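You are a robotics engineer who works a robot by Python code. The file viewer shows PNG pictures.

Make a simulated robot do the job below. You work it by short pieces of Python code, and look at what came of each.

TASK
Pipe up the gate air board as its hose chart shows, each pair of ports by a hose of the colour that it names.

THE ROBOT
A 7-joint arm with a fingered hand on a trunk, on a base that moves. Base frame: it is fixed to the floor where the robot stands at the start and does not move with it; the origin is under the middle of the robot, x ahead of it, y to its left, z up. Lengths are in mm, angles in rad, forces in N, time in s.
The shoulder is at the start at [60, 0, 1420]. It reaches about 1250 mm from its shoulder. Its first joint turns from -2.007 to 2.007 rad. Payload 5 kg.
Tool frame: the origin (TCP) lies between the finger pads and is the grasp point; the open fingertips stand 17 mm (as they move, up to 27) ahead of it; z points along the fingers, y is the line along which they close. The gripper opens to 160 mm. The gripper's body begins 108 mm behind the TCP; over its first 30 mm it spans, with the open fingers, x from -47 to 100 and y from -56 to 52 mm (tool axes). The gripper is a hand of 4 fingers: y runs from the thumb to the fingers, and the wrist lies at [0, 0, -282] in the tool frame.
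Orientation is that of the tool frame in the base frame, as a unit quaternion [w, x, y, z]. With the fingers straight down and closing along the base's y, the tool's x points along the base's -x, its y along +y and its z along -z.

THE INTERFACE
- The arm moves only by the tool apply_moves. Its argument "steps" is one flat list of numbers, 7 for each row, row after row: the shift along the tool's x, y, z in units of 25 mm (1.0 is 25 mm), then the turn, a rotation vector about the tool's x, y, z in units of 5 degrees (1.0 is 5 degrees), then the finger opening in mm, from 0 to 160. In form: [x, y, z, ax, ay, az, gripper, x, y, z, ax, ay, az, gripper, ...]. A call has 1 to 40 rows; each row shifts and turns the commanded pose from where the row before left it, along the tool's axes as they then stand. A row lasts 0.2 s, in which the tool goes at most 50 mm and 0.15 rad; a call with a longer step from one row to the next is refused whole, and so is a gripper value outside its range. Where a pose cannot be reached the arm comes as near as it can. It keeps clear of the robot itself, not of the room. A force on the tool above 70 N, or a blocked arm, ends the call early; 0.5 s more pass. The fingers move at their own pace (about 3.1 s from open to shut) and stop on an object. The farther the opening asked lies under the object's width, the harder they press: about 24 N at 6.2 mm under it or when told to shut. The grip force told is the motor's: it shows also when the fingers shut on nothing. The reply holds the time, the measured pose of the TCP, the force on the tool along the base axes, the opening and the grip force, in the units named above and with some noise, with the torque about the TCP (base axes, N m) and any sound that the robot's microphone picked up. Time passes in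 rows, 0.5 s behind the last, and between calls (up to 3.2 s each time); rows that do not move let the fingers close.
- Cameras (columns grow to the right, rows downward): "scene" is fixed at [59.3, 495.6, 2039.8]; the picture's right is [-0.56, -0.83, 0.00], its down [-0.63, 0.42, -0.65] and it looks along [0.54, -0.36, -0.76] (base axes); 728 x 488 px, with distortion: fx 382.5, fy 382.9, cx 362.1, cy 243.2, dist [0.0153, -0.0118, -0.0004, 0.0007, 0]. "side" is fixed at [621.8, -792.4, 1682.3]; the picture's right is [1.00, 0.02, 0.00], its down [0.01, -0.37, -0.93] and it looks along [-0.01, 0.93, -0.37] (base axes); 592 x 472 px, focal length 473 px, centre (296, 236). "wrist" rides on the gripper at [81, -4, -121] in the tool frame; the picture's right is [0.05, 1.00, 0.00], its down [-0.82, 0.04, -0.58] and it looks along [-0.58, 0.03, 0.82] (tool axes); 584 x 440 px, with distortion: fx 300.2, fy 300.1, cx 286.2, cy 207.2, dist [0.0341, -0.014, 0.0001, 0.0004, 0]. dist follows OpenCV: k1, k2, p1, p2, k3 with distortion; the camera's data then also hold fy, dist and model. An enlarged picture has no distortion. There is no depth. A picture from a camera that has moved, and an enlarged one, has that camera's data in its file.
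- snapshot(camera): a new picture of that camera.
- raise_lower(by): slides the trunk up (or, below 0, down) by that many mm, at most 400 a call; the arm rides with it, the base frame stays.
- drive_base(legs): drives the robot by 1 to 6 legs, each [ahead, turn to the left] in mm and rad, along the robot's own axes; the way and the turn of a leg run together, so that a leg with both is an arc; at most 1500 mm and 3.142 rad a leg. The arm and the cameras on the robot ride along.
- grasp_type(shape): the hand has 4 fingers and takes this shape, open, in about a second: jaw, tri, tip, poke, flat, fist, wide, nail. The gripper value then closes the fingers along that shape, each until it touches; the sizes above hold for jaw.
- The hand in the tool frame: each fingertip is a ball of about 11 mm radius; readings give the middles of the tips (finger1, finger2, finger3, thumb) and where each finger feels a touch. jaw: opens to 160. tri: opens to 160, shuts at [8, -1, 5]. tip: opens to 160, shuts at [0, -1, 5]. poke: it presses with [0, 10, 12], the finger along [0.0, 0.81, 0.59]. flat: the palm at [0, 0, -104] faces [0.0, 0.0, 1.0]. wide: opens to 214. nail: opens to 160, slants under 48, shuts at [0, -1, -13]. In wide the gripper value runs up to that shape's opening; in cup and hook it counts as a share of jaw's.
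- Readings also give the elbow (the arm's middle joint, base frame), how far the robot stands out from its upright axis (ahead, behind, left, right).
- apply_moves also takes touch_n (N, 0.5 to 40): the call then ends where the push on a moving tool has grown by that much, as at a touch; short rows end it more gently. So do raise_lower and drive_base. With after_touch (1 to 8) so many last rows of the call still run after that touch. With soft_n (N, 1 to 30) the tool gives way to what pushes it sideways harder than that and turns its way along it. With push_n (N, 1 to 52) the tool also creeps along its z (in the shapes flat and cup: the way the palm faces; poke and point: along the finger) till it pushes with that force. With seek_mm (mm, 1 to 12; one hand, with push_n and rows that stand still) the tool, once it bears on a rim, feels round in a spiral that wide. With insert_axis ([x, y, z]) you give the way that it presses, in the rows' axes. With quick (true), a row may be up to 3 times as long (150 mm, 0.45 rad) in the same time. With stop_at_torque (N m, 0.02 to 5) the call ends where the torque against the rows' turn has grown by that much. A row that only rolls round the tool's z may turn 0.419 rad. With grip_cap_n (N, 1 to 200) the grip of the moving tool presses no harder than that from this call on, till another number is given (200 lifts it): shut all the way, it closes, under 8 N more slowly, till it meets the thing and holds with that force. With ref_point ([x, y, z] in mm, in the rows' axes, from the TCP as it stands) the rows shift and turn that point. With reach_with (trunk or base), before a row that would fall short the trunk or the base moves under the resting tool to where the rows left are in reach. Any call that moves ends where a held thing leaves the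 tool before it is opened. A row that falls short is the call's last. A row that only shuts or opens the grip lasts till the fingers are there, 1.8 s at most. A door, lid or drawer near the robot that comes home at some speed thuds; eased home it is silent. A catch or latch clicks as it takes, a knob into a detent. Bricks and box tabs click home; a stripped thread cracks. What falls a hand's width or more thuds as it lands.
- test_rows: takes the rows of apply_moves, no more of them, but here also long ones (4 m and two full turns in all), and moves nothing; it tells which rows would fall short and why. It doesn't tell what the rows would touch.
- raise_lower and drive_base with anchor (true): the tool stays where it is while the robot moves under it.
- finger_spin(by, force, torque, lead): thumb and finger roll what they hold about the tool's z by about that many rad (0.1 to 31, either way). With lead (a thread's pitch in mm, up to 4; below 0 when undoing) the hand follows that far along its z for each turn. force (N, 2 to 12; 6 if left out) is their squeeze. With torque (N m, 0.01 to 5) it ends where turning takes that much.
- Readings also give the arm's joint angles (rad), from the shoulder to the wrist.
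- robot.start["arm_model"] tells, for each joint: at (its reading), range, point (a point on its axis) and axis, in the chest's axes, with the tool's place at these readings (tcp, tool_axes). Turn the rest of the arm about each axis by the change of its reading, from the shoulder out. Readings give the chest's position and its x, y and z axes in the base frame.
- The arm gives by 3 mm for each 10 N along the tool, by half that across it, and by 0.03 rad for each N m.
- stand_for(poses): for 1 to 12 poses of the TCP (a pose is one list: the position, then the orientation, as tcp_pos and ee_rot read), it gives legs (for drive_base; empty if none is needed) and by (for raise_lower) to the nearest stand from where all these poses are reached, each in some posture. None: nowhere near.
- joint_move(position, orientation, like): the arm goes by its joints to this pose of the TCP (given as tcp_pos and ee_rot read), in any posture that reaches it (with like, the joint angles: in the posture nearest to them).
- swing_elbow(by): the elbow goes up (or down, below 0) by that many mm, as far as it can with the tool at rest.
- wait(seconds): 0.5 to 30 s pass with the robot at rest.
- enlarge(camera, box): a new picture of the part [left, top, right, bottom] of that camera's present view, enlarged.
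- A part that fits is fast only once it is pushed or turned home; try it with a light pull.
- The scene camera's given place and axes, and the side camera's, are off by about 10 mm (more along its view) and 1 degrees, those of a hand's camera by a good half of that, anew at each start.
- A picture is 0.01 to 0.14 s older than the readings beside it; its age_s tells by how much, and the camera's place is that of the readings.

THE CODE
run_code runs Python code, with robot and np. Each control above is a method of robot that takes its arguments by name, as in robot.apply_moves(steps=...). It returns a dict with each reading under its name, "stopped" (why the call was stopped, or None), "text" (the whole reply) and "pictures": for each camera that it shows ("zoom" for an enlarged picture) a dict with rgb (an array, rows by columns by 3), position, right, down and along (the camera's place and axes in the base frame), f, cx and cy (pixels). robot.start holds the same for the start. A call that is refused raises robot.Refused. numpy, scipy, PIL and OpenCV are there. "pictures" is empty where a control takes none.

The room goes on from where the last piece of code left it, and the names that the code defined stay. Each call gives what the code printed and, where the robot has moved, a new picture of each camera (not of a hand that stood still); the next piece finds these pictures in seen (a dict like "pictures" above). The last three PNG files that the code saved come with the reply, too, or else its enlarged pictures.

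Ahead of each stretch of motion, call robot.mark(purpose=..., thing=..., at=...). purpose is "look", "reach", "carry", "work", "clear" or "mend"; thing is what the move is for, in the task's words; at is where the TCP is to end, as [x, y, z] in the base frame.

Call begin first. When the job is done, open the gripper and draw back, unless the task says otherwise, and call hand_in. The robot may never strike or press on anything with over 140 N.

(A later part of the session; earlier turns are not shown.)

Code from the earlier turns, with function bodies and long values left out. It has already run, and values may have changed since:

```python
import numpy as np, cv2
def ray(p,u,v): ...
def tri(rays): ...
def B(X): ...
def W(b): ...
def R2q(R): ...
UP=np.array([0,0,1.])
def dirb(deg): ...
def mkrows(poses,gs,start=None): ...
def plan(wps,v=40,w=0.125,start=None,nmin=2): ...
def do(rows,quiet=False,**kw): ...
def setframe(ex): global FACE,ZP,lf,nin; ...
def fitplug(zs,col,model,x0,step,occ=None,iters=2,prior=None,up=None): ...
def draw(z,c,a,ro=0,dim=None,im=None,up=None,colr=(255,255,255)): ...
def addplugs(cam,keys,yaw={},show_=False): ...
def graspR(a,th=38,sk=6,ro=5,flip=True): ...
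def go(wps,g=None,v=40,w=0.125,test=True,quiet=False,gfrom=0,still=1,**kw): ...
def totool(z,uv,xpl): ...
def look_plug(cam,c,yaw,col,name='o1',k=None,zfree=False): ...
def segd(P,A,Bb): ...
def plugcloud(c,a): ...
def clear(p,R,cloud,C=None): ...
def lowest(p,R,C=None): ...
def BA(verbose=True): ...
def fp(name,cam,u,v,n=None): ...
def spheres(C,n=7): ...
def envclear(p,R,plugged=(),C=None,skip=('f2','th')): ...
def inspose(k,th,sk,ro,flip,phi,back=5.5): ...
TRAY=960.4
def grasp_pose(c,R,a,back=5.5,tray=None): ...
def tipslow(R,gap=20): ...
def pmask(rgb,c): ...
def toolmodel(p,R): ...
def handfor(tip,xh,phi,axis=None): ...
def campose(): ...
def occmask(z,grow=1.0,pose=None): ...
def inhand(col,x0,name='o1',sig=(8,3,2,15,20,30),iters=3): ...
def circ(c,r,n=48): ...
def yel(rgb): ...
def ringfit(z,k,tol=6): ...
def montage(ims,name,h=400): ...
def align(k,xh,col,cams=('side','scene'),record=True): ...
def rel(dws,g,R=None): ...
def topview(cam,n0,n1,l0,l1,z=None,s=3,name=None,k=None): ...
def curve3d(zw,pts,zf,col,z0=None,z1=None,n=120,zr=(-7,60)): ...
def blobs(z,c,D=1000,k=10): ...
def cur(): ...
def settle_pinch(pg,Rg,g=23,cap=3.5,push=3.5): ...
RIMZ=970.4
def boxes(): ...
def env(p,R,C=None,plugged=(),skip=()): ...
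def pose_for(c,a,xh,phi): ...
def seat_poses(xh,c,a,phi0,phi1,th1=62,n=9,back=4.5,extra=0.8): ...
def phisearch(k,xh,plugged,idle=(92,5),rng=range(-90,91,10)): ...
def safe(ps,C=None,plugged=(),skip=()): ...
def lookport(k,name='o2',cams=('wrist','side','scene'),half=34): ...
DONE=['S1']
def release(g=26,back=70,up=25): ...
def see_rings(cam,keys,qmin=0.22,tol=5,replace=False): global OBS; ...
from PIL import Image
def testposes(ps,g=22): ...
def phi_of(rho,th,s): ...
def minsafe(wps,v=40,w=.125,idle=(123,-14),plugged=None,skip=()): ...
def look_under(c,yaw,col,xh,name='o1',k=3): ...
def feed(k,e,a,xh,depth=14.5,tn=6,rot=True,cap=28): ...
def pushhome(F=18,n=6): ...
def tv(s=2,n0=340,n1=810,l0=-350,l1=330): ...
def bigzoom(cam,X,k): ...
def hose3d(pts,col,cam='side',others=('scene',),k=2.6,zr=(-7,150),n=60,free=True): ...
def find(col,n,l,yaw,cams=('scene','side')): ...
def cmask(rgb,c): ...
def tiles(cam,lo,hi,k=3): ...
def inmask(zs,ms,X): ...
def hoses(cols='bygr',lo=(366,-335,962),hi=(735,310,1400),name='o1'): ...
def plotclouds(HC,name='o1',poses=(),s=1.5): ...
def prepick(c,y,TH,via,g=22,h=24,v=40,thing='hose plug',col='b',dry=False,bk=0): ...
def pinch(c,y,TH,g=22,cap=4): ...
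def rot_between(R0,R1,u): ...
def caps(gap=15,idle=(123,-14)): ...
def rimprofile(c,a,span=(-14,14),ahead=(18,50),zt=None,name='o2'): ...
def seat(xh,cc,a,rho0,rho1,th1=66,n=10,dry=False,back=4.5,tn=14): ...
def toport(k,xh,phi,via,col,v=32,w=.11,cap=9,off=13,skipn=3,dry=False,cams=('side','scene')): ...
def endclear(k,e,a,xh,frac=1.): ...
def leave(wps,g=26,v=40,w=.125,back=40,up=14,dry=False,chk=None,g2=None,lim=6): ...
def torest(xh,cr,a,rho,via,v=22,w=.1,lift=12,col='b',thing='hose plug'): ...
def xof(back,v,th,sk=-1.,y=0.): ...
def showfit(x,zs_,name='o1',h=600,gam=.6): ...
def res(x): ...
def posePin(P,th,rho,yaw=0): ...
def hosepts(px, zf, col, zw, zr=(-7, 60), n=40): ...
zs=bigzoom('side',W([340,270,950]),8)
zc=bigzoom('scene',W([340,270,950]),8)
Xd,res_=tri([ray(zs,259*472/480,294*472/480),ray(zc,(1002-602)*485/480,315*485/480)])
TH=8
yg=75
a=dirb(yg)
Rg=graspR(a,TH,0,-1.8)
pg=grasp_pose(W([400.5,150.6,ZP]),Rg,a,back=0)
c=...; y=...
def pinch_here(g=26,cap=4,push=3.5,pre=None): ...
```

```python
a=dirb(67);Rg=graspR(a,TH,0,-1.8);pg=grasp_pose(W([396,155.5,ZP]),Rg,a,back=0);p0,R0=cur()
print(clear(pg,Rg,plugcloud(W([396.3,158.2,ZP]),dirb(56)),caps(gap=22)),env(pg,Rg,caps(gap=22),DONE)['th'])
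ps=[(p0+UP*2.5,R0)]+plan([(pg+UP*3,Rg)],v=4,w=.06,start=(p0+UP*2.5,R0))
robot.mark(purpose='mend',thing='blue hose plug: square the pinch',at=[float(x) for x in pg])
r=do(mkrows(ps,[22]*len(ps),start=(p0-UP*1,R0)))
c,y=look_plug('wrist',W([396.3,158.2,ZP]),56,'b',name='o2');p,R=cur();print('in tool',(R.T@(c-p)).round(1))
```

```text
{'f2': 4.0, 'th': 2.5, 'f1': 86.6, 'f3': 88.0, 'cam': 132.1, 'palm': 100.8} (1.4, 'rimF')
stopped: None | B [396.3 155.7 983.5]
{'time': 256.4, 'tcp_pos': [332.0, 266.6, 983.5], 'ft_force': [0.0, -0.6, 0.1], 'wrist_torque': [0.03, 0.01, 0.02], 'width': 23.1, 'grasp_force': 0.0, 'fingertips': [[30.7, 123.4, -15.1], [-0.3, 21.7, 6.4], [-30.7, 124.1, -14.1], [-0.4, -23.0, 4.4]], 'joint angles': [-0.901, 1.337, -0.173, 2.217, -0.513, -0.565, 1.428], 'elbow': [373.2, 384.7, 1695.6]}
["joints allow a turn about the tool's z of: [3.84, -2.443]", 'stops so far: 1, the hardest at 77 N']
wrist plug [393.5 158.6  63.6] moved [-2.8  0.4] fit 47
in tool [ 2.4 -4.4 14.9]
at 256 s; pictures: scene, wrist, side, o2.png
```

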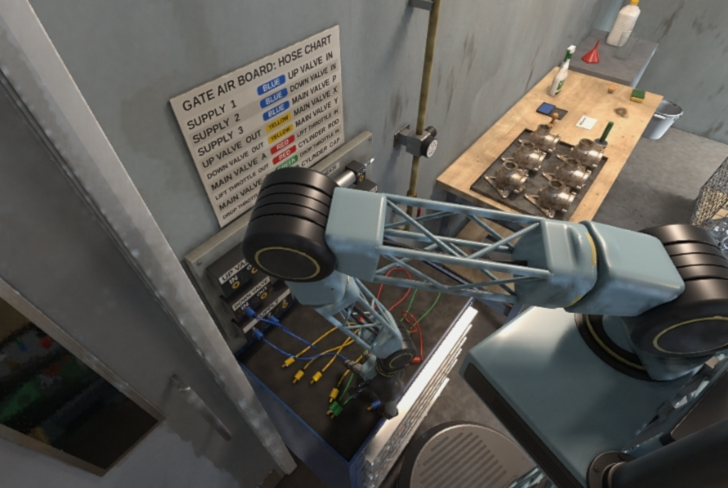

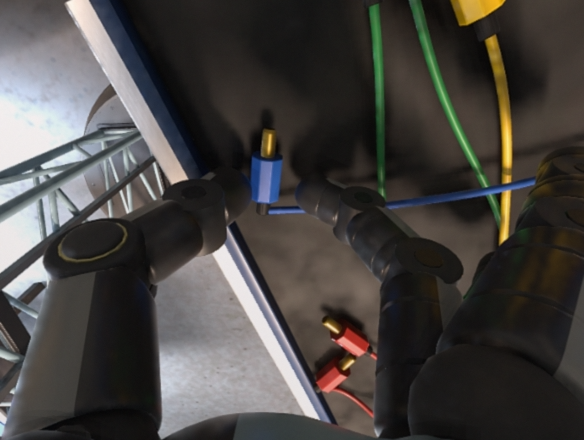

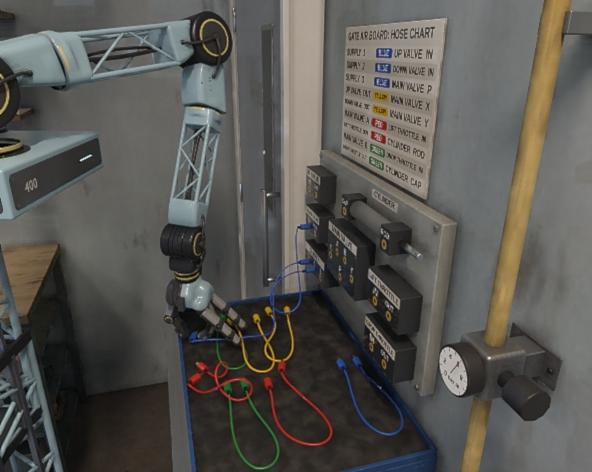

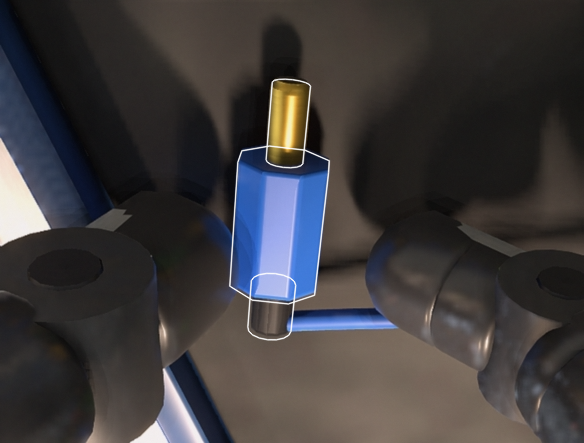

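```python
p,R=cur();d=B(-R[:,1])*.6-B(a)*.7
r=pinch_here(22,pre=[[d[0],d[1],-2]])
xh=inhand('b',xof(4,6,8),sig=(5,2,2,6,12,30))
```

```text
stopped: None | B [396.4 156.3 980.2]
{'time': 257.9, 'tcp_pos': [331.9, 267.2, 980.2], 'ft_force': [-0.6, -0.2, 6.6], 'wrist_torque': [-0.07, 0.06, -0.03], 'width': 12.0, 'grasp_force': 4.0, 'fingertips': [[30.5, 124.9, -15.2], [0.7, 16.5, 5.6], [-30.7, 124.1, -14.1], [-0.3, -19.3, 5.2]], 'joint angles': [-0.901, 1.344, -0.171, 2.21, -0.51, -0.567, 1.424], 'elbow': [376.8, 386.6, 1694.4]}
['mean force: [0.3, -0.47, 3.6]', 'touch: [-, [-3.8, 13.1, 14.8], -, [-6.2, -18.8, 16.0]]', "joints allow a turn about the tool's z of: [3.84, -2.443]", 'stops so far: 1, the hardest at 77 N']
in hand [ 1.9  0.9 12.2  5.8  9.7 -2.2] fit 59 tip [411.6 178.5 967.8] pitch 1.6 yaw 57.3
at 258 s; pictures: scene, wrist, side, o1.png
```

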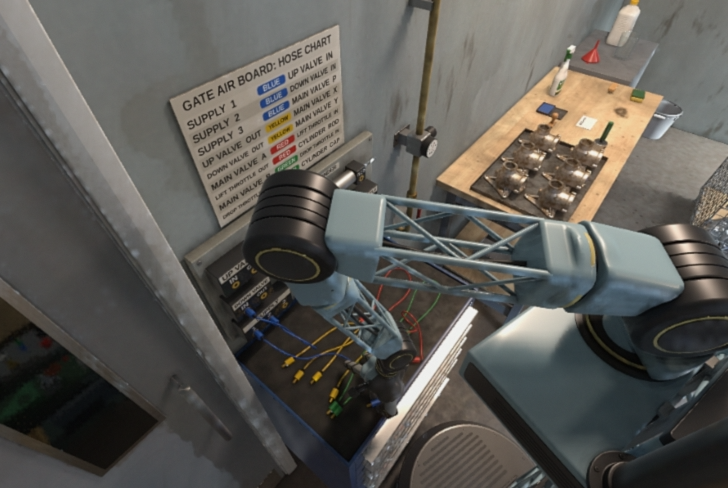

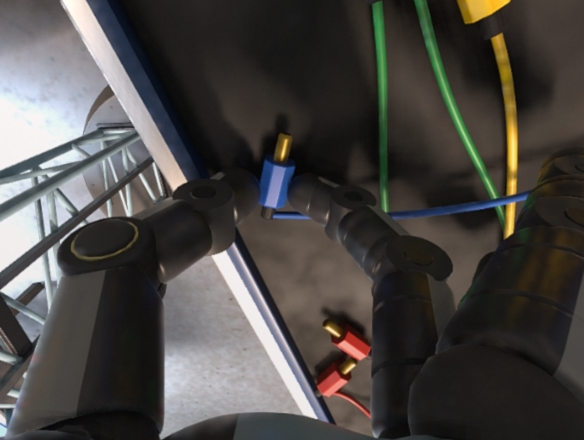

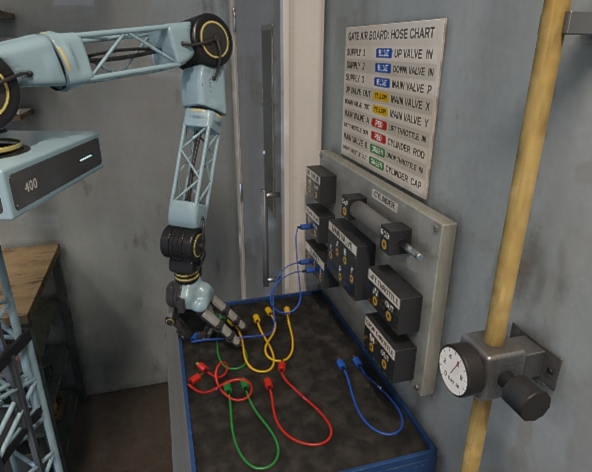

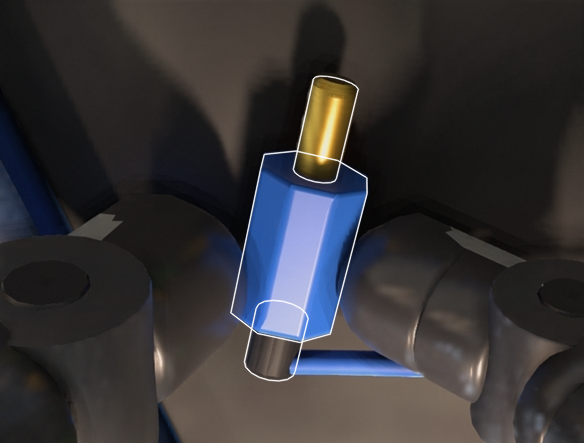

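```python
xh0=xh.copy();xh0[3]=8;xh0[4]=3;xh0[1]=0
xh=torest(xh0,W([359,160,RIMZ+8.4]),dirb(90),phi_of(-10,8,3),[([385,157,1000],.4)],thing='blue hose plug',lift=14,v=14)
if xh is not None: p,R=cur();hc,ha,_,_=toolmodel(p,R)(xh);print(B(hc));rimprofile(hc,dirb(90))
```

```text
11 min 0 (10.9, 'f1/tray')
stopped: None | B [357.8 158.2 996.6]
{'time': 260.5, 'tcp_pos': [294.5, 257.5, 996.6], 'ft_force': [-0.5, -0.5, 0.6], 'wrist_torque': [0.0, -0.03, -0.01], 'width': 12.5, 'grasp_force': 4.8, 'fingertips': [[30.1, 106.1, -2.3], [0.7, 16.5, 5.6], [-30.4, 106.0, -1.4], [-0.4, -18.4, 3.8]], 'joint angles': [-1.227, 1.431, -0.305, 2.34, -0.34, -0.876, 1.108], 'elbow': [242.7, 463.8, 1653.7]}
['touch: [-, [1.6, 7.9, 7.6], -, [-1.9, -7.9, 7.9]]', "joints allow a turn about the tool's z of: [4.189, -1.396]", 'stops so far: 1, the hardest at 77 N']
in hand [ 0.3  1.  14.2  5.7  6.8 -1. ] fit 93 tip [362.  184.1 985. ] pitch 3.0 yaw 86.3
[360.34845064 158.48592255 983.68101728]
at 261 s; pictures: scene, wrist, side, o1.png, o2.png
```

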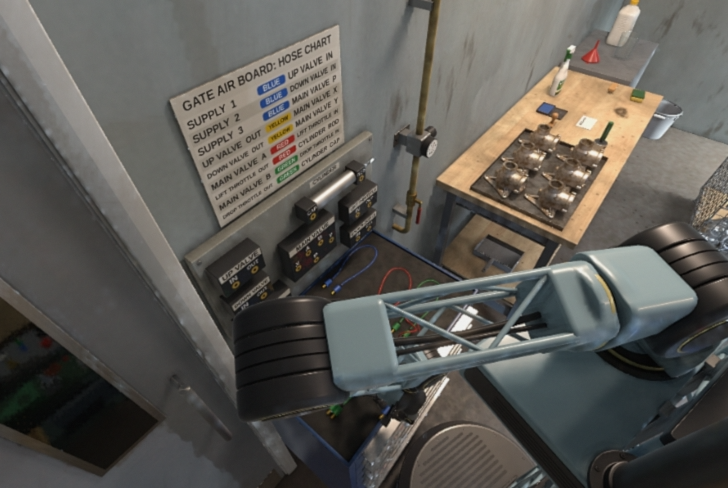

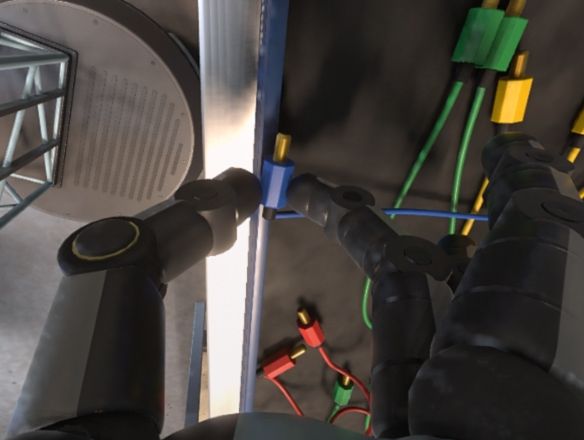

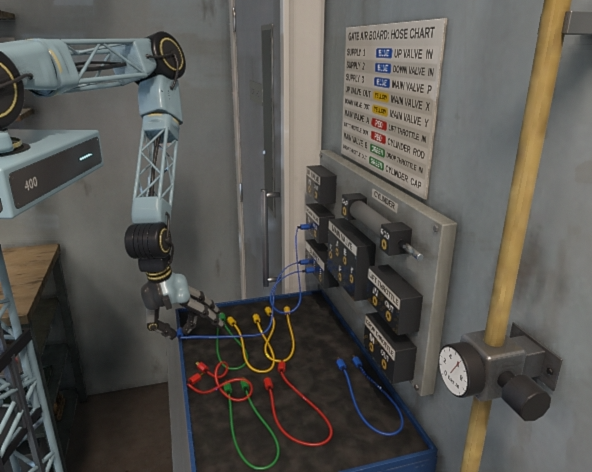

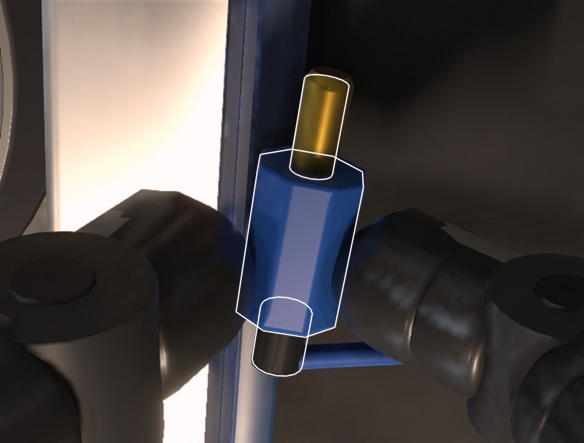

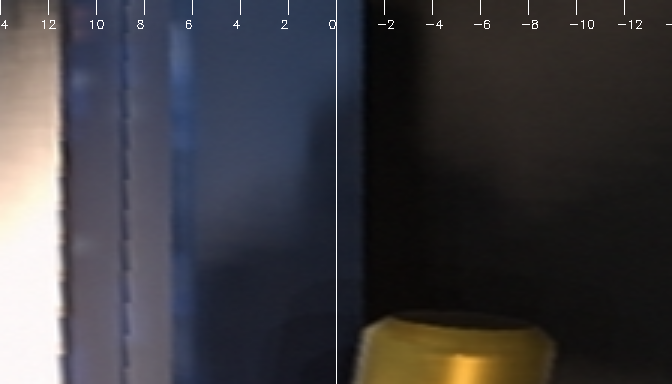

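```python
xs=np.array([1.7,.8,12.3,7,4,0]);xe=seat(xs,W([356.9,160,RIMZ+8.2]),dirb(88),-10,-15,th1=64,n=11,back=5.5)
if xe is not None:
    p,R=cur();X=p+R@[0,0,8];zw=bigzoom('wrist',X,3.5);zs=bigzoom('side',X,14);showfit(xe,[zw,zs])
```

```text
low {'f2': 11.4, 'th': 0.5, 'f1': 70.0, 'f3': 17.6, 'cam': 100.1, 'palm': 15.1} env (np.float64(9.2), 'palm', 'rimF') (np.float64(45.1), 'f1', 'tray')
stopped: None | B [355.3 153.1 978.4]
{'time': 265.6, 'tcp_pos': [293.6, 251.9, 978.4], 'ft_force': [0.7, 0.1, 0.9], 'wrist_torque': [-0.02, 0.01, 0.02], 'width': 10.6, 'grasp_force': 1.6, 'fingertips': [[30.2, 116.8, -9.2], [-0.1, 18.4, 7.0], [-30.4, 118.3, -9.0], [-0.2, -16.6, 3.4]], 'joint angles': [-0.609, 1.834, -0.321, 2.014, -1.044, -1.785, 0.843], 'elbow': [453.4, 256.2, 1451.5]}
['touch: [-, [0.7, 10.0, 5.6], -, [-0.1, -5.5, 5.2]]', "joints allow a turn about the tool's z of: [2.269, -0.175]", 'stops so far: 1, the hardest at 77 N']
at 266 s; pictures: scene, wrist, side, o1.png
```

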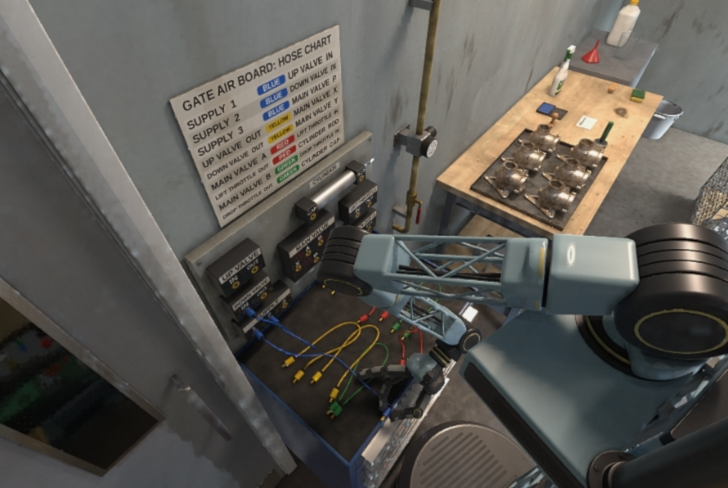

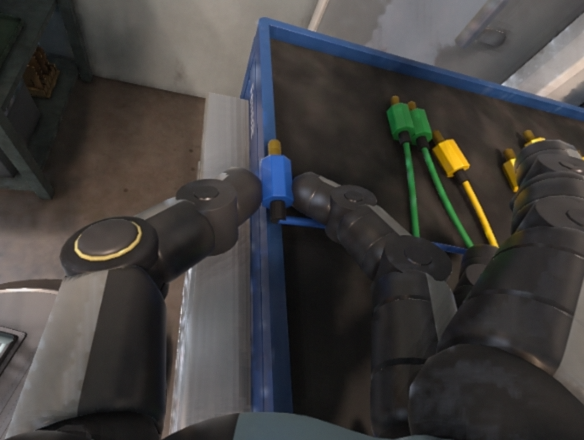

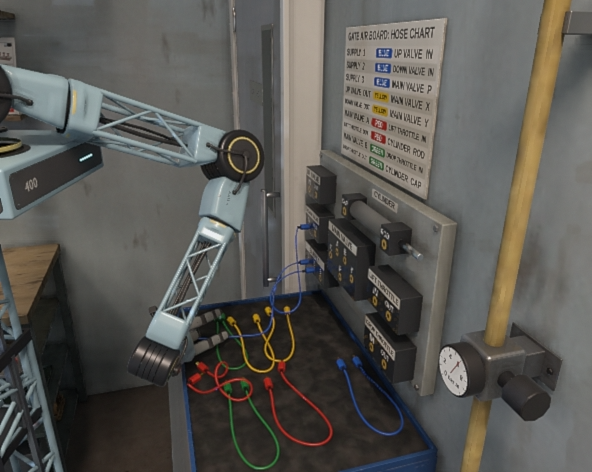

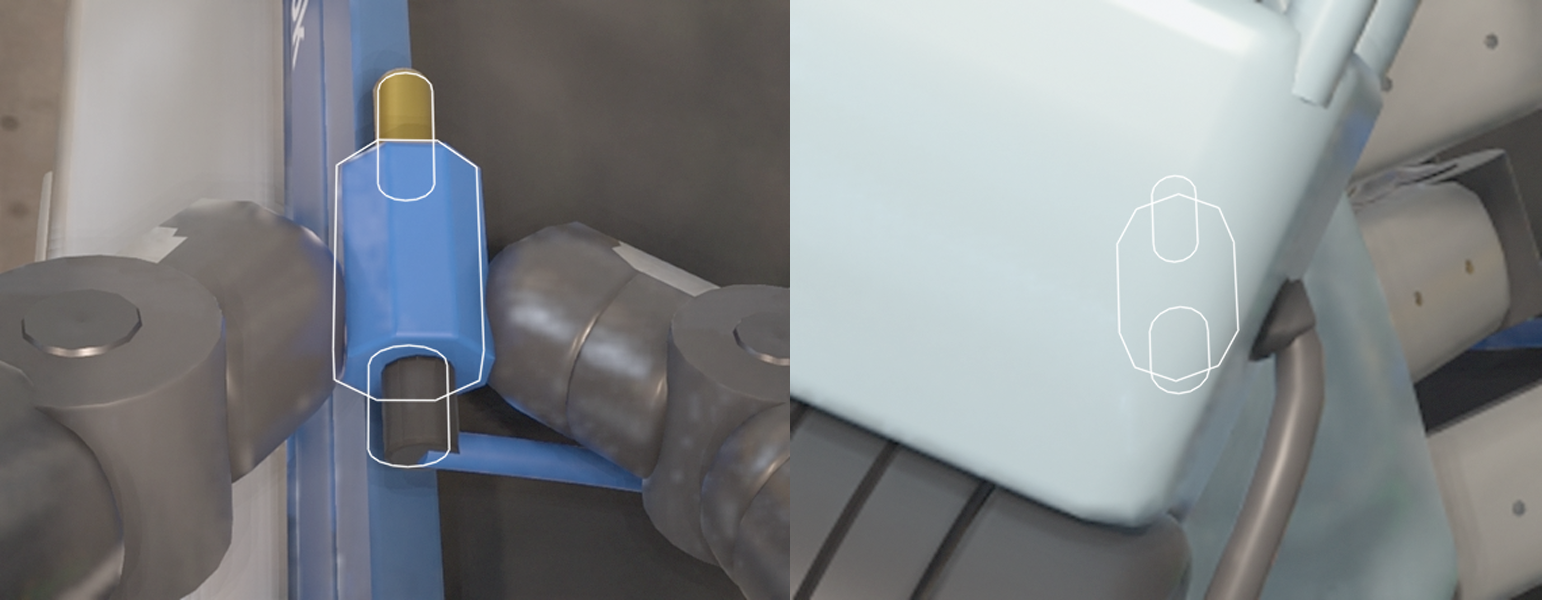

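```python
xh=np.array([3,.8,9.8,61,-5.5,0]);phisearch('UI',xh,DONE,idle=(94,4.5),rng=range(-60,41,10))
o=toport('UI',xh,10,[([3,0,26],.04),([420,190,1110],.4),([540,235,1280],.85)],'b',cap=28,v=38,w=.12)
```

```text
UI -60:22(th/frame) -50:14(f1/up) -40:4(f1/up) -30:-2(f1/up) -20:-1(f1/up) -10:4(f1/up) 0:6(f1/up) 10:6(f1/up) 20:6(f1/up) 30:3(f1/down) 40:-2(f1/down)
18 min 17 (24.5, 'f1/up') [7.7, 27.3, 51.1, 70.4, 84.6, 100.0, 119.4, 143.5, 160.0, 154.8, 149.2, 137.8, 127.2, 117.6, 87.0, 53.6, 32.1, 24.5]
stopped: None | B [ 690.9  255.1 1329.4]
{'time': 269.8, 'tcp_pos': [583.7, 449.1, 1329.4], 'ft_force': [0.4, 0.0, -0.9], 'wrist_torque': [0.01, 0.01, -0.02], 'width': 10.7, 'grasp_force': 10.6, 'fingertips': [[29.8, 92.3, 4.9], [0.2, 16.7, 5.5], [-30.8, 92.8, 5.5], [-0.2, -16.6, 3.4]], 'joint angles': [0.023, 1.279, 1.004, 2.274, 0.401, -1.452, 1.047], 'elbow': [544.5, 24.8, 1739.6]}
['touch: [-, [0.0, 9.2, 5.2], -, [-0.1, -6.9, 4.5]]', "joints allow a turn about the tool's z of: [1.745, -6.109]", 'stops so far: 1, the hardest at 77 N']
err [-0.7  2.7  2. ] [0.3  0.32 0.27]
in hand [ 2.   0.8 10.5 56.7 -3.9  1.2] fit 19 tip [ 725.7  250.7 1326.9] pitch 3.4 yaw -2.6
wrist ring off [0.6 1.1] q 0.72; side ring off [-0.1 -0. ] q 0.19; scene ring off [-0.1 -0. ] q 0.75; side depth -2.2 score 0.62 lever 0.69; scene depth -2.2 score 0.53 lever 0.45; 
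port - tip [14.8  0.9 -4.3] depth shift -2.2
at 270 s; pictures: scene, wrist, side, o1.png, o2.png
```

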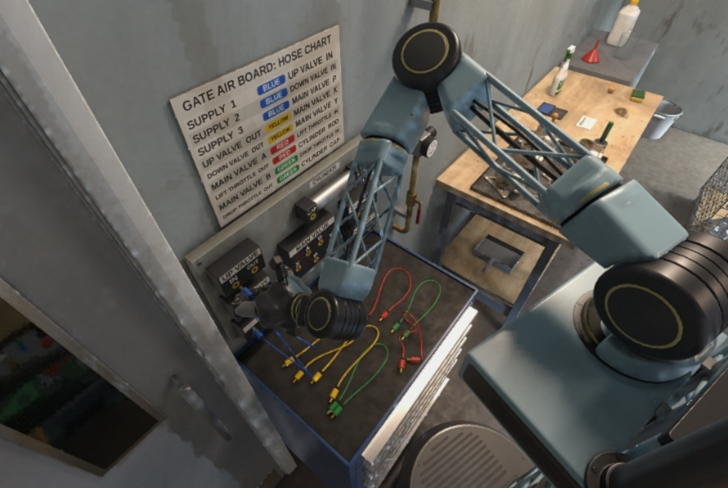

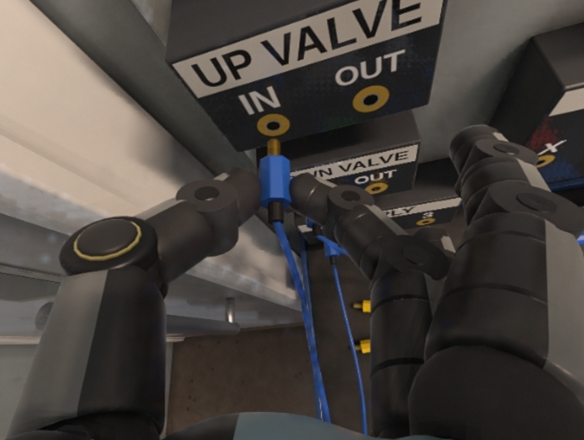

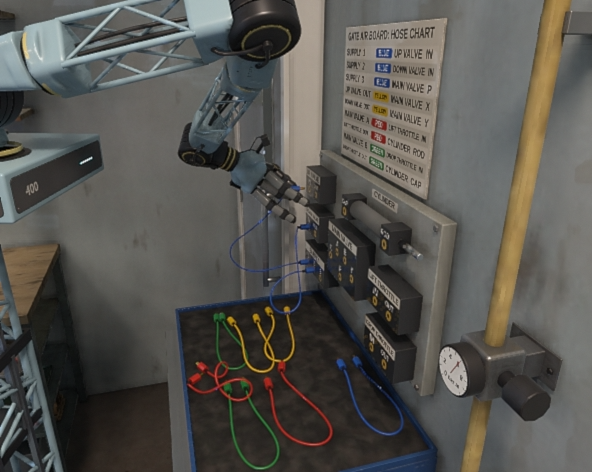

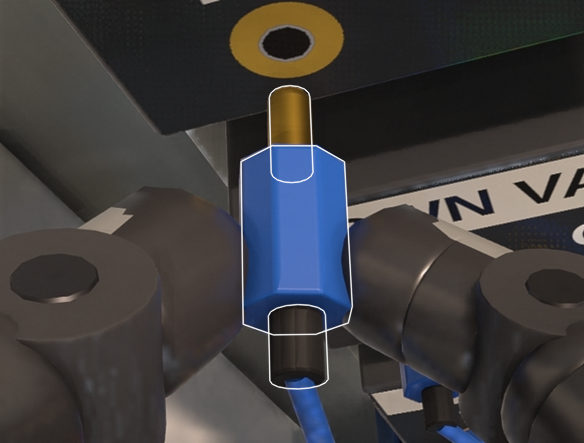

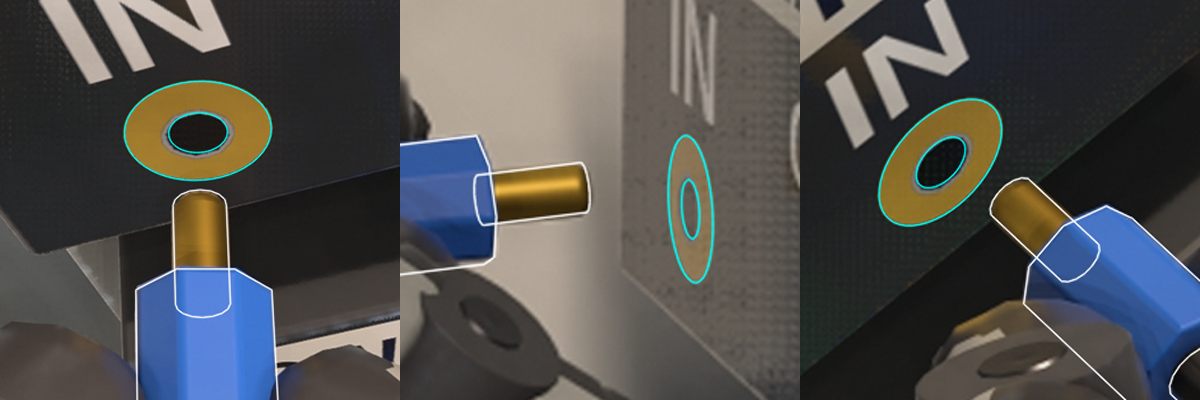

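```python
def insert(k,o,F=26):
    xh,e,a=o;endclear(k,e,a,xh)
    r=feed(k,e,a,xh)
    if r and r['adv']>6:
        r=pushhome(F=F,n=6)
        if 'snap' in r['text']: DONE.append(k)
    lookport(k);print(DONE);return r
r=insert('UI',o)
```

```text
{'f2': (6.3, 'up'), 'th': (3.4, 'up'), 'f1': (2.7, 'up'), 'f3': (26.1, 'down'), 'cam': (104.4, 'up'), 'palm': (90.6, 'up')}
stopped: stopped in row 11: the force on the tool changed by as much as was asked; the commanded pose now lies on the row's line, as far along as the tool got | B [ 715.3  253.3 1326.9]
{'time': 273.0, 'tcp_pos': [607.5, 454.7, 1326.9], 'ft_force': [-0.8, 2.2, 1.1], 'wrist_torque': [-0.01, -0.01, 0.05], 'width': 11.2, 'grasp_force': 24.0, 'fingertips': [[30.2, 95.0, 4.1], [0.2, 16.7, 5.5], [-30.5, 93.1, 4.9], [-0.3, -16.4, 3.6]], 'joint angles': [0.065, 1.253, 1.016, 2.229, 0.431, -1.299, 0.988], 'elbow': [541.8, 8.4, 1749.5]}
['touch: [-, [-0.4, 8.6, 4.5], -, [0.8, -6.5, 3.9]]', "joints allow a turn about the tool's z of: [1.745, -6.283]", 'stops so far: 1, the hardest at 77 N', "stopped in row 11: the force on the tool changed by as much as was asked; the commanded pose now lies on the row's line, as far along as the tool got"]
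stem in by 10.3
stopped: None | B [ 721.   255.  1326.8]
{'time': 274.4, 'tcp_pos': [612.5, 458.0, 1326.8], 'ft_force': [-23.0, -6.0, -2.2], 'wrist_torque': [0.0, 0.04, 0.03], 'width': 11.9, 'grasp_force': 24.8, 'fingertips': [[30.2, 95.0, 4.1], [0.2, 16.7, 5.5], [-30.5, 93.1, 4.9], [0.1, -14.6, 3.1]], 'joint angles': [0.066, 1.251, 1.016, 2.208, 0.438, -1.269, 0.977], 'elbow': [541.6, 5.3, 1753.4]}
['mean force: [-13.11, -2.9, -0.84]', 'touch: [-, [-0.1, 9.0, 4.4], -, [1.0, -8.6, 6.4]]', "joints allow a turn about the tool's z of: [1.745, -6.283]", 'heard: snap', 'stops so far: 1, the hardest at 77 N']
['S1', 'S2', 'DI', 'UI']
at 274 s; pictures: scene, wrist, side, o2.png
```

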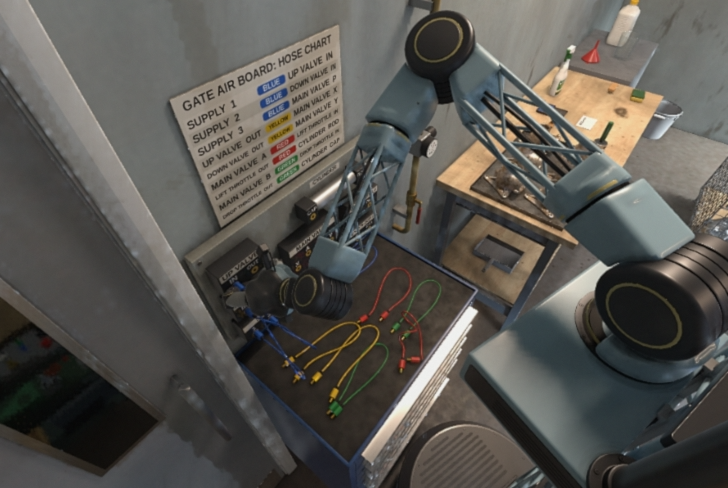

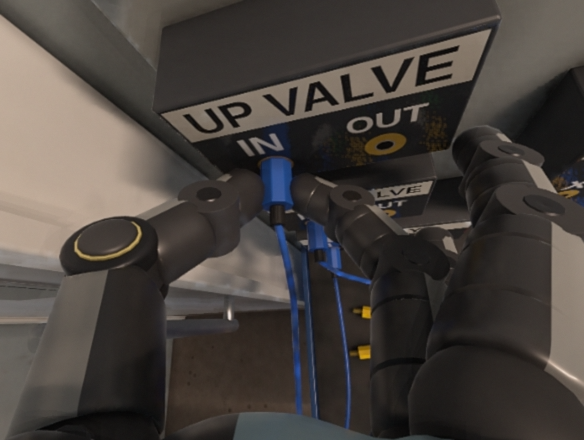

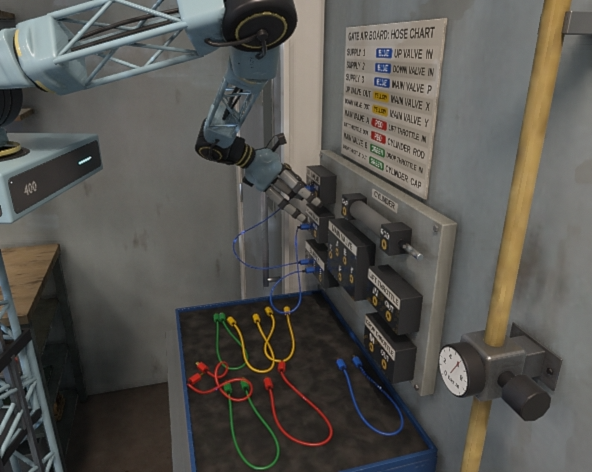

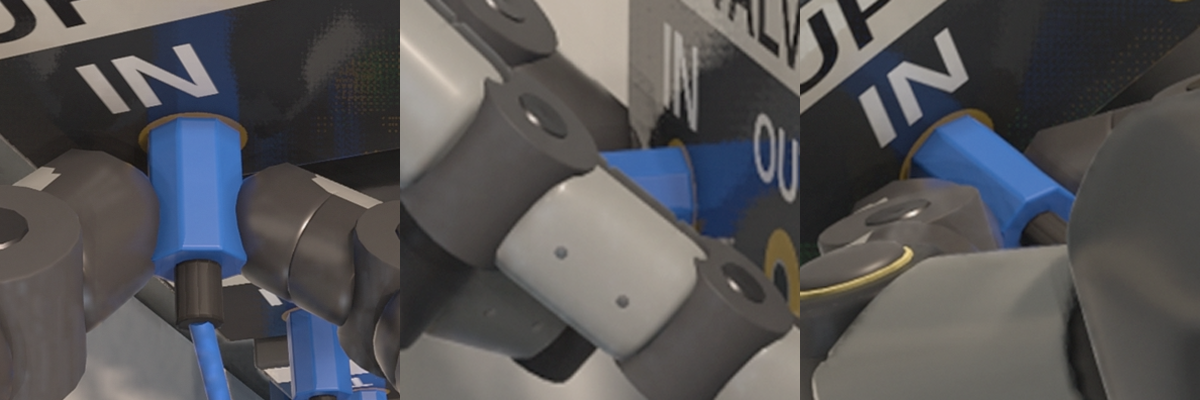

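```python
Image.fromarray(topview('scene',340,810,-350,330,s=2)).save('o1.png')
im=topview('scene',430,700,100,290,s=4.5);im2=topview('scene',420,790,-190,10,s=4.5*270/370);Image.fromarray(np.hstack([im[:1214],im2[:1214]])).save('o2.png')
z=bigzoom('side',W([570,190,ZP]),7);z2=bigzoom('side',W([520,-90,ZP]),6);z3=bigzoom('side',W([750,-90,ZP]),9);montage([z['rgb'],z2['rgb'],z3['rgb']],'o3',h=500)
```

```text
at 274 s; pictures: o1.png, o2.png, o3.png
```

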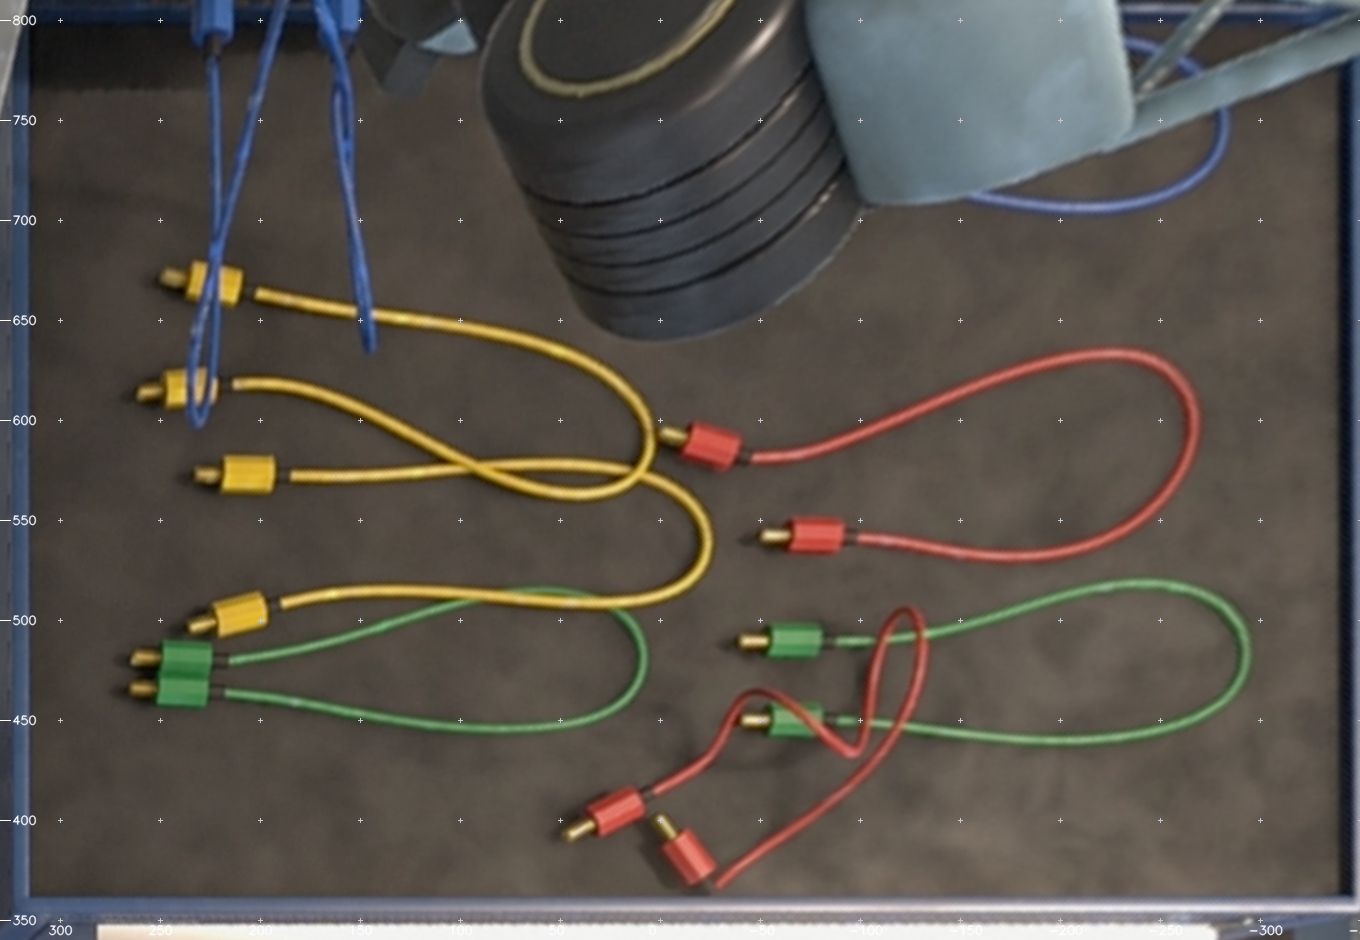

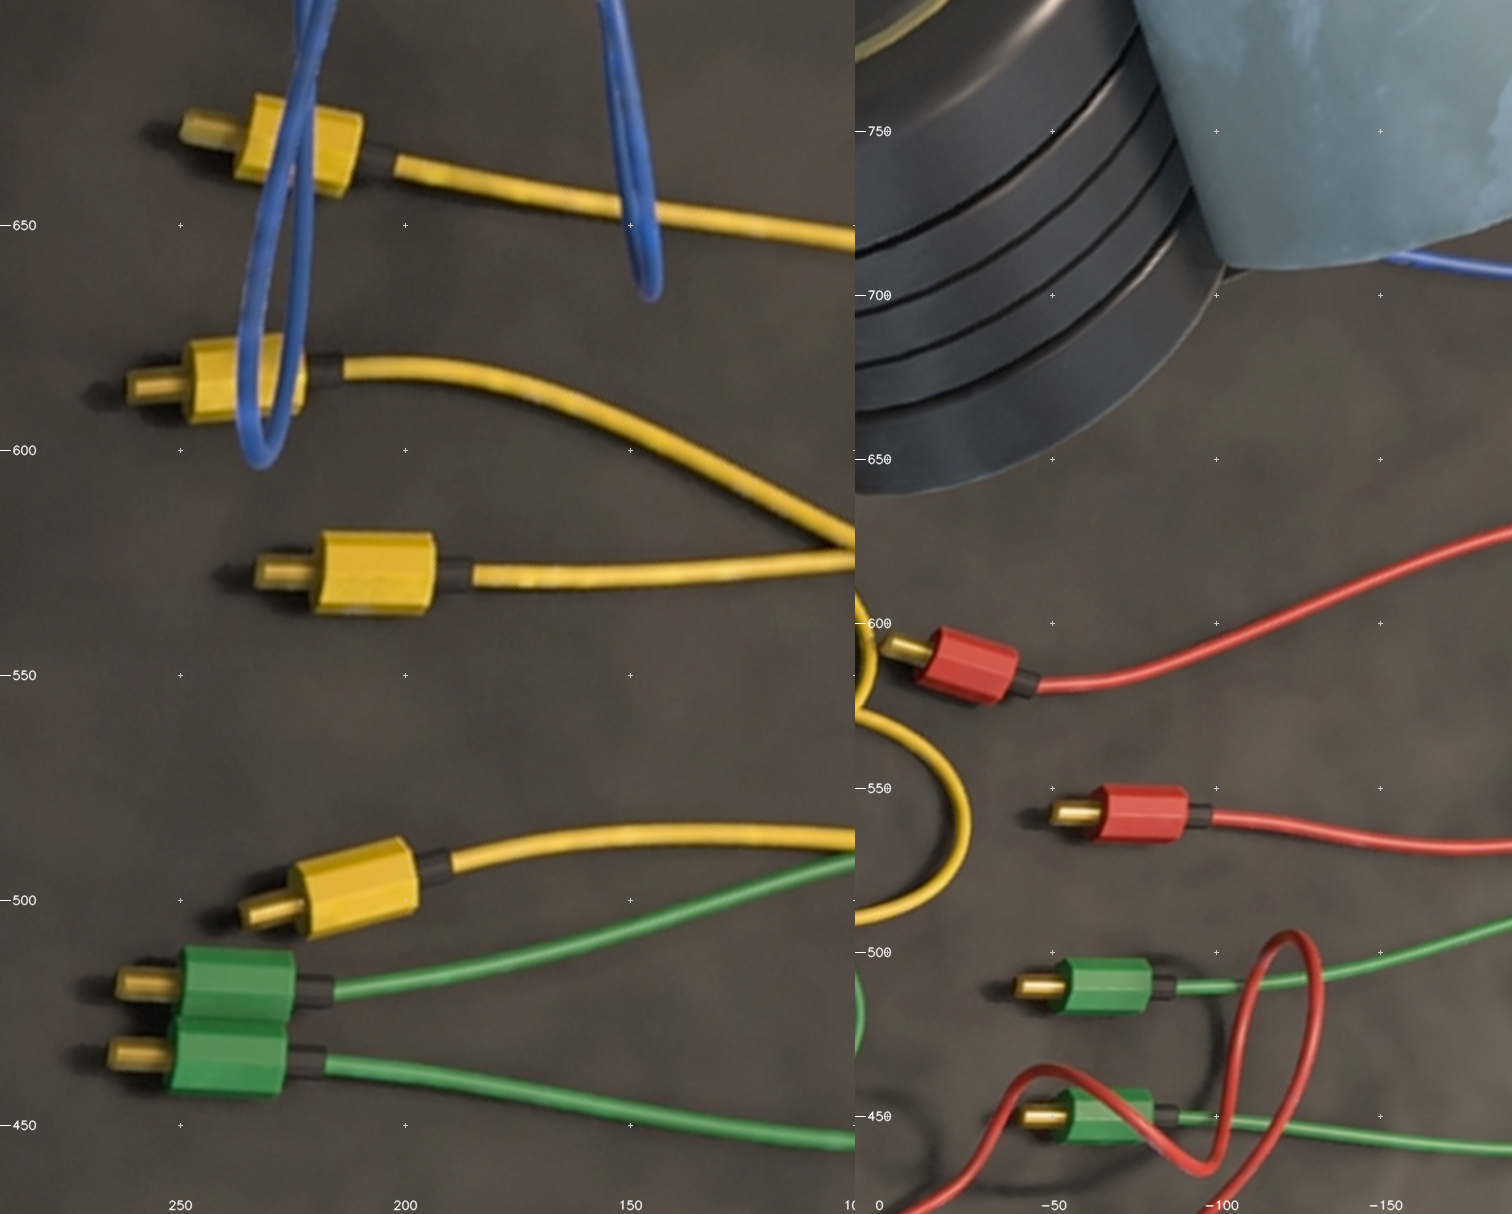

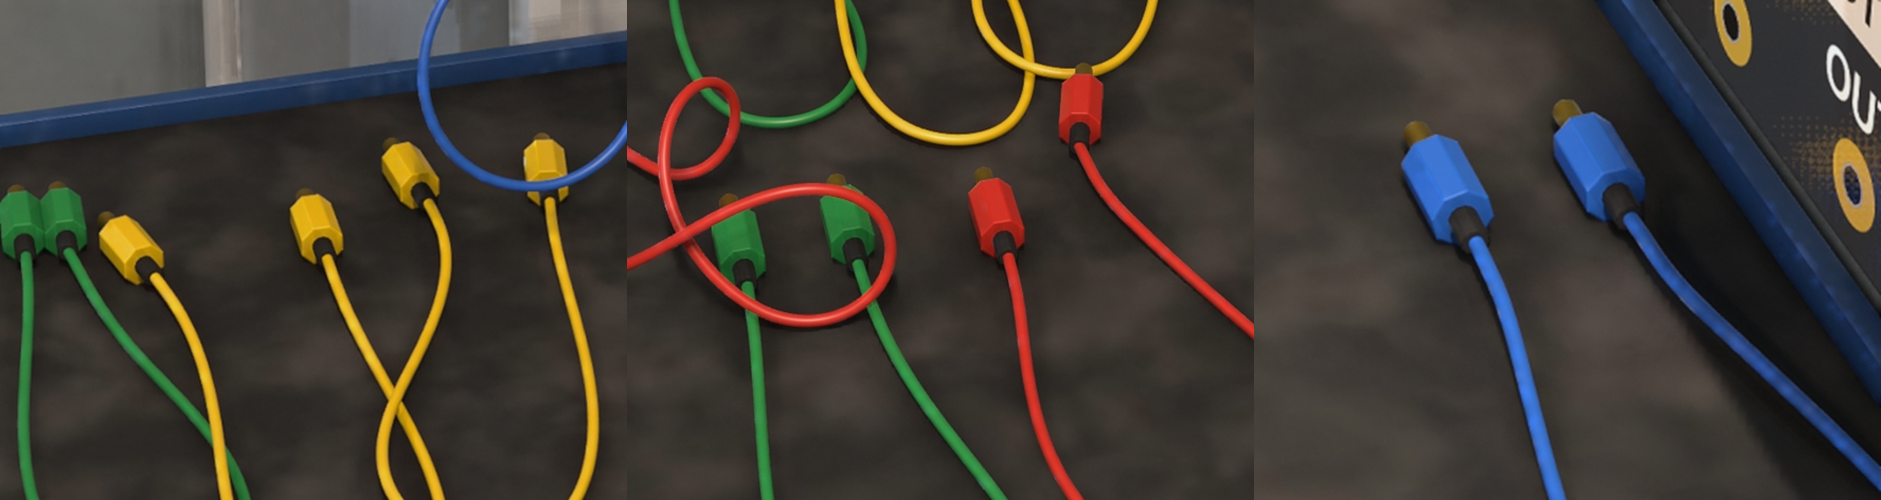

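```python
cb,yb=look_plug('side',W([730,-57,ZP]),90,'b',name=None);ca,ya=look_plug('side',W([771,-57,ZP]),88,'b',name=None)
pr,Rr=posePin(W([750,-64,TRAY+18]),50,-7,0);print(lowest(pr,Rr,caps(gap=4)),env(pr,Rr,caps(gap=4),DONE))
p0,R0=cur()
wps=[(W([610,150,1290]),rot_between(R0,Rr,.4)),(W([620,-30,1090]),Rr),(pr+W([-30,0,28]),Rr),(pr+W([-3,0,22]),Rr)]
r=leave(wps,g=26,g2=4)
if r: cb,yb=look_plug('wrist',cb,yb,'b');ca,ya=look_plug('wrist',ca,ya,'b',name=None)
```

```text
side plug [729.1 -56.8  88. ] moved [-0.9  0.2] fit 33
side plug [770.3 -58.1  88.3] moved [-0.7 -1.1] fit 28
{'f2': 9.0, 'th': 5.0, 'f1': 58.1, 'f3': 12.5, 'cam': 127.9, 'palm': 53.6} {'f2': (8.8, 'tray'), 'th': (4.9, 'tray'), 'f1': (26.5, 'drop'), 'f3': (12.3, 'tray'), 'cam': (25.7, 'main'), 'palm': (53.5, 'tray')}
rows 20 min clear 14 (11.6, 'f1/drop') [56.5, 84.0, 105.9, 116.7, 125.1, 126.5, 126.7, 123.7, 112.5, 98.9, 76.5, 44.6, 25.7, 15.3, 11.6, 11.6]
stopped: None | B [ 744.2  -64.6 1003.9]
{'time': 278.7, 'tcp_pos': [729.7, 159.8, 1003.9], 'ft_force': [0.3, 0.4, -0.6], 'wrist_torque': [0.0, 0.01, 0.0], 'width': 5.3, 'grasp_force': 0.0, 'fingertips': [[30.3, 124.8, -15.0], [0.2, 12.6, 5.6], [-30.1, 124.9, -14.7], [0.0, -14.1, 4.1]], 'joint angles': [0.176, 1.518, 0.403, 1.874, 0.005, -1.063, 0.881], 'elbow': [556.4, -73.9, 1602.1]}
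["joints allow a turn about the tool's z of: [1.396, -3.316]", 'stops so far: 1, the hardest at 77 N']
err [ 1.  -1.   0.3]
wrist plug [729.1 -56.1  87.4] moved [-0.   0.7] fit 24
wrist plug [770.1 -57.5  88.4] moved [-0.2  0.6] fit 6
at 279 s; pictures: scene, wrist, side, o1.png
```

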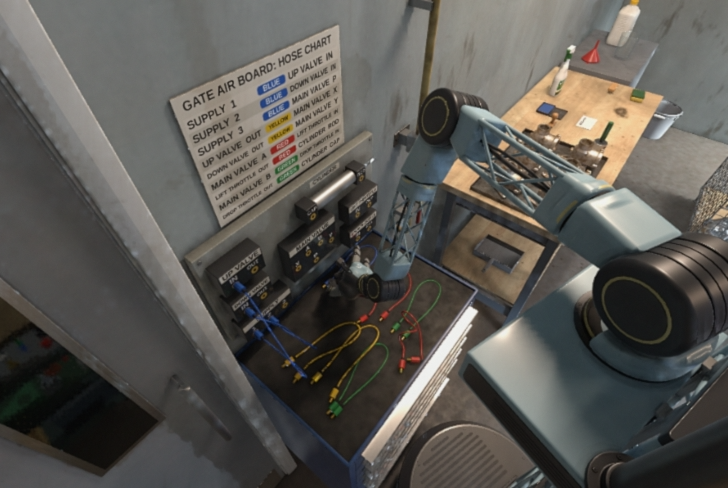

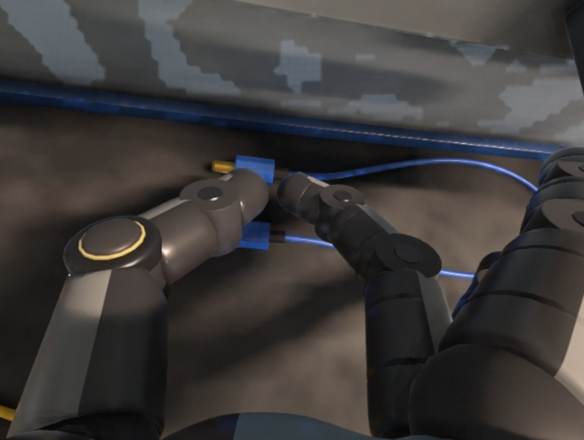

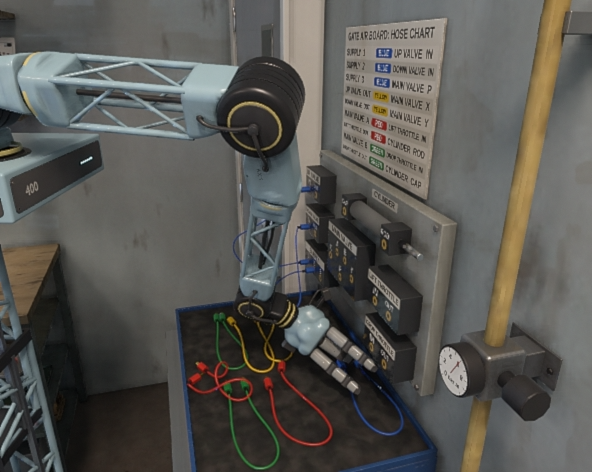

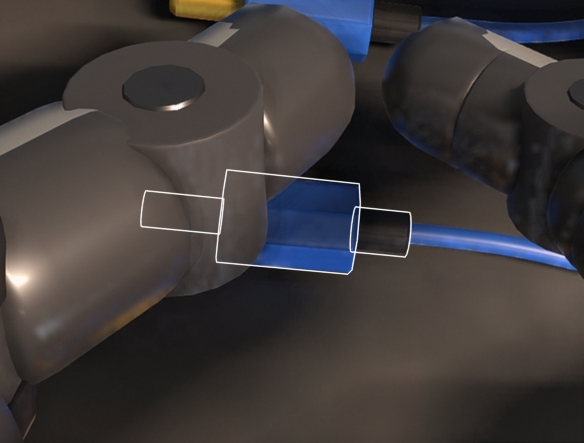

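```python
pp=lambda n,l,h: posePin(W([n,l,TRAY+h]),50,-7,0)
robot.mark(purpose='work',thing='blue hose: rake its plug out from under the valves',at=[float(x) for x in pp(637,-57,18.5)[0]])
r=go([pp(747.6,-63,26),pp(746,-63,19.5),pp(740,-63,18.5)],g=4,v=5,still=0,touch_n=7)
if not r['stopped']:
    r=go([pp(637,-57,18.5)],g=4,v=11)
Image.fromarray(topview('side',520,810,-330,60,s=3)).save('o1.png')
```

```text
stopped: None | B [735.9 -62.3 985. ]
{'time': 280.5, 'tcp_pos': [721.1, 159.5, 985.0], 'ft_force': [1.1, 0.9, 3.5], 'wrist_torque': [0.06, 0.04, -0.05], 'width': 3.7, 'grasp_force': 0.1, 'fingertips': [[30.3, 124.8, -15.0], [0.2, 12.6, 5.6], [-30.1, 124.9, -14.7], [0.4, -14.6, 4.3]], 'joint angles': [0.176, 1.555, 0.398, 1.85, -0.01, -1.068, 0.888], 'elbow': [555.6, -70.0, 1584.6]}
['touch: [-, -, -, [-11.6, -18.2, -0.4]]', "joints allow a turn about the tool's z of: [1.222, -3.316]", 'stops so far: 1, the hardest at 77 N']
err [-0.3  0.3  2.9] [ 0.23 -0.18 -0.36]
stopped: None | B [632.9 -55.8 982.7]
{'time': 283.2, 'tcp_pos': [620.8, 135.0, 982.7], 'ft_force': [-0.2, 0.0, 0.3], 'wrist_torque': [-0.02, 0.02, 0.0], 'width': 5.4, 'grasp_force': 0.2, 'fingertips': [[30.3, 124.8, -15.0], [0.2, 12.6, 5.6], [-30.1, 124.9, -14.7], [0.6, -14.7, 4.7]], 'joint angles': [0.215, 1.597, 0.351, 2.035, -0.082, -1.271, 0.895], 'elbow': [551.1, -91.3, 1567.5]}
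["joints allow a turn about the tool's z of: [1.222, -3.142]", 'stops so far: 1, the hardest at 77 N']
err [-0.3  0.8  0.6] [-0.12  0.15 -0.01]
at 283 s; pictures: scene, wrist, side, o1.png
```

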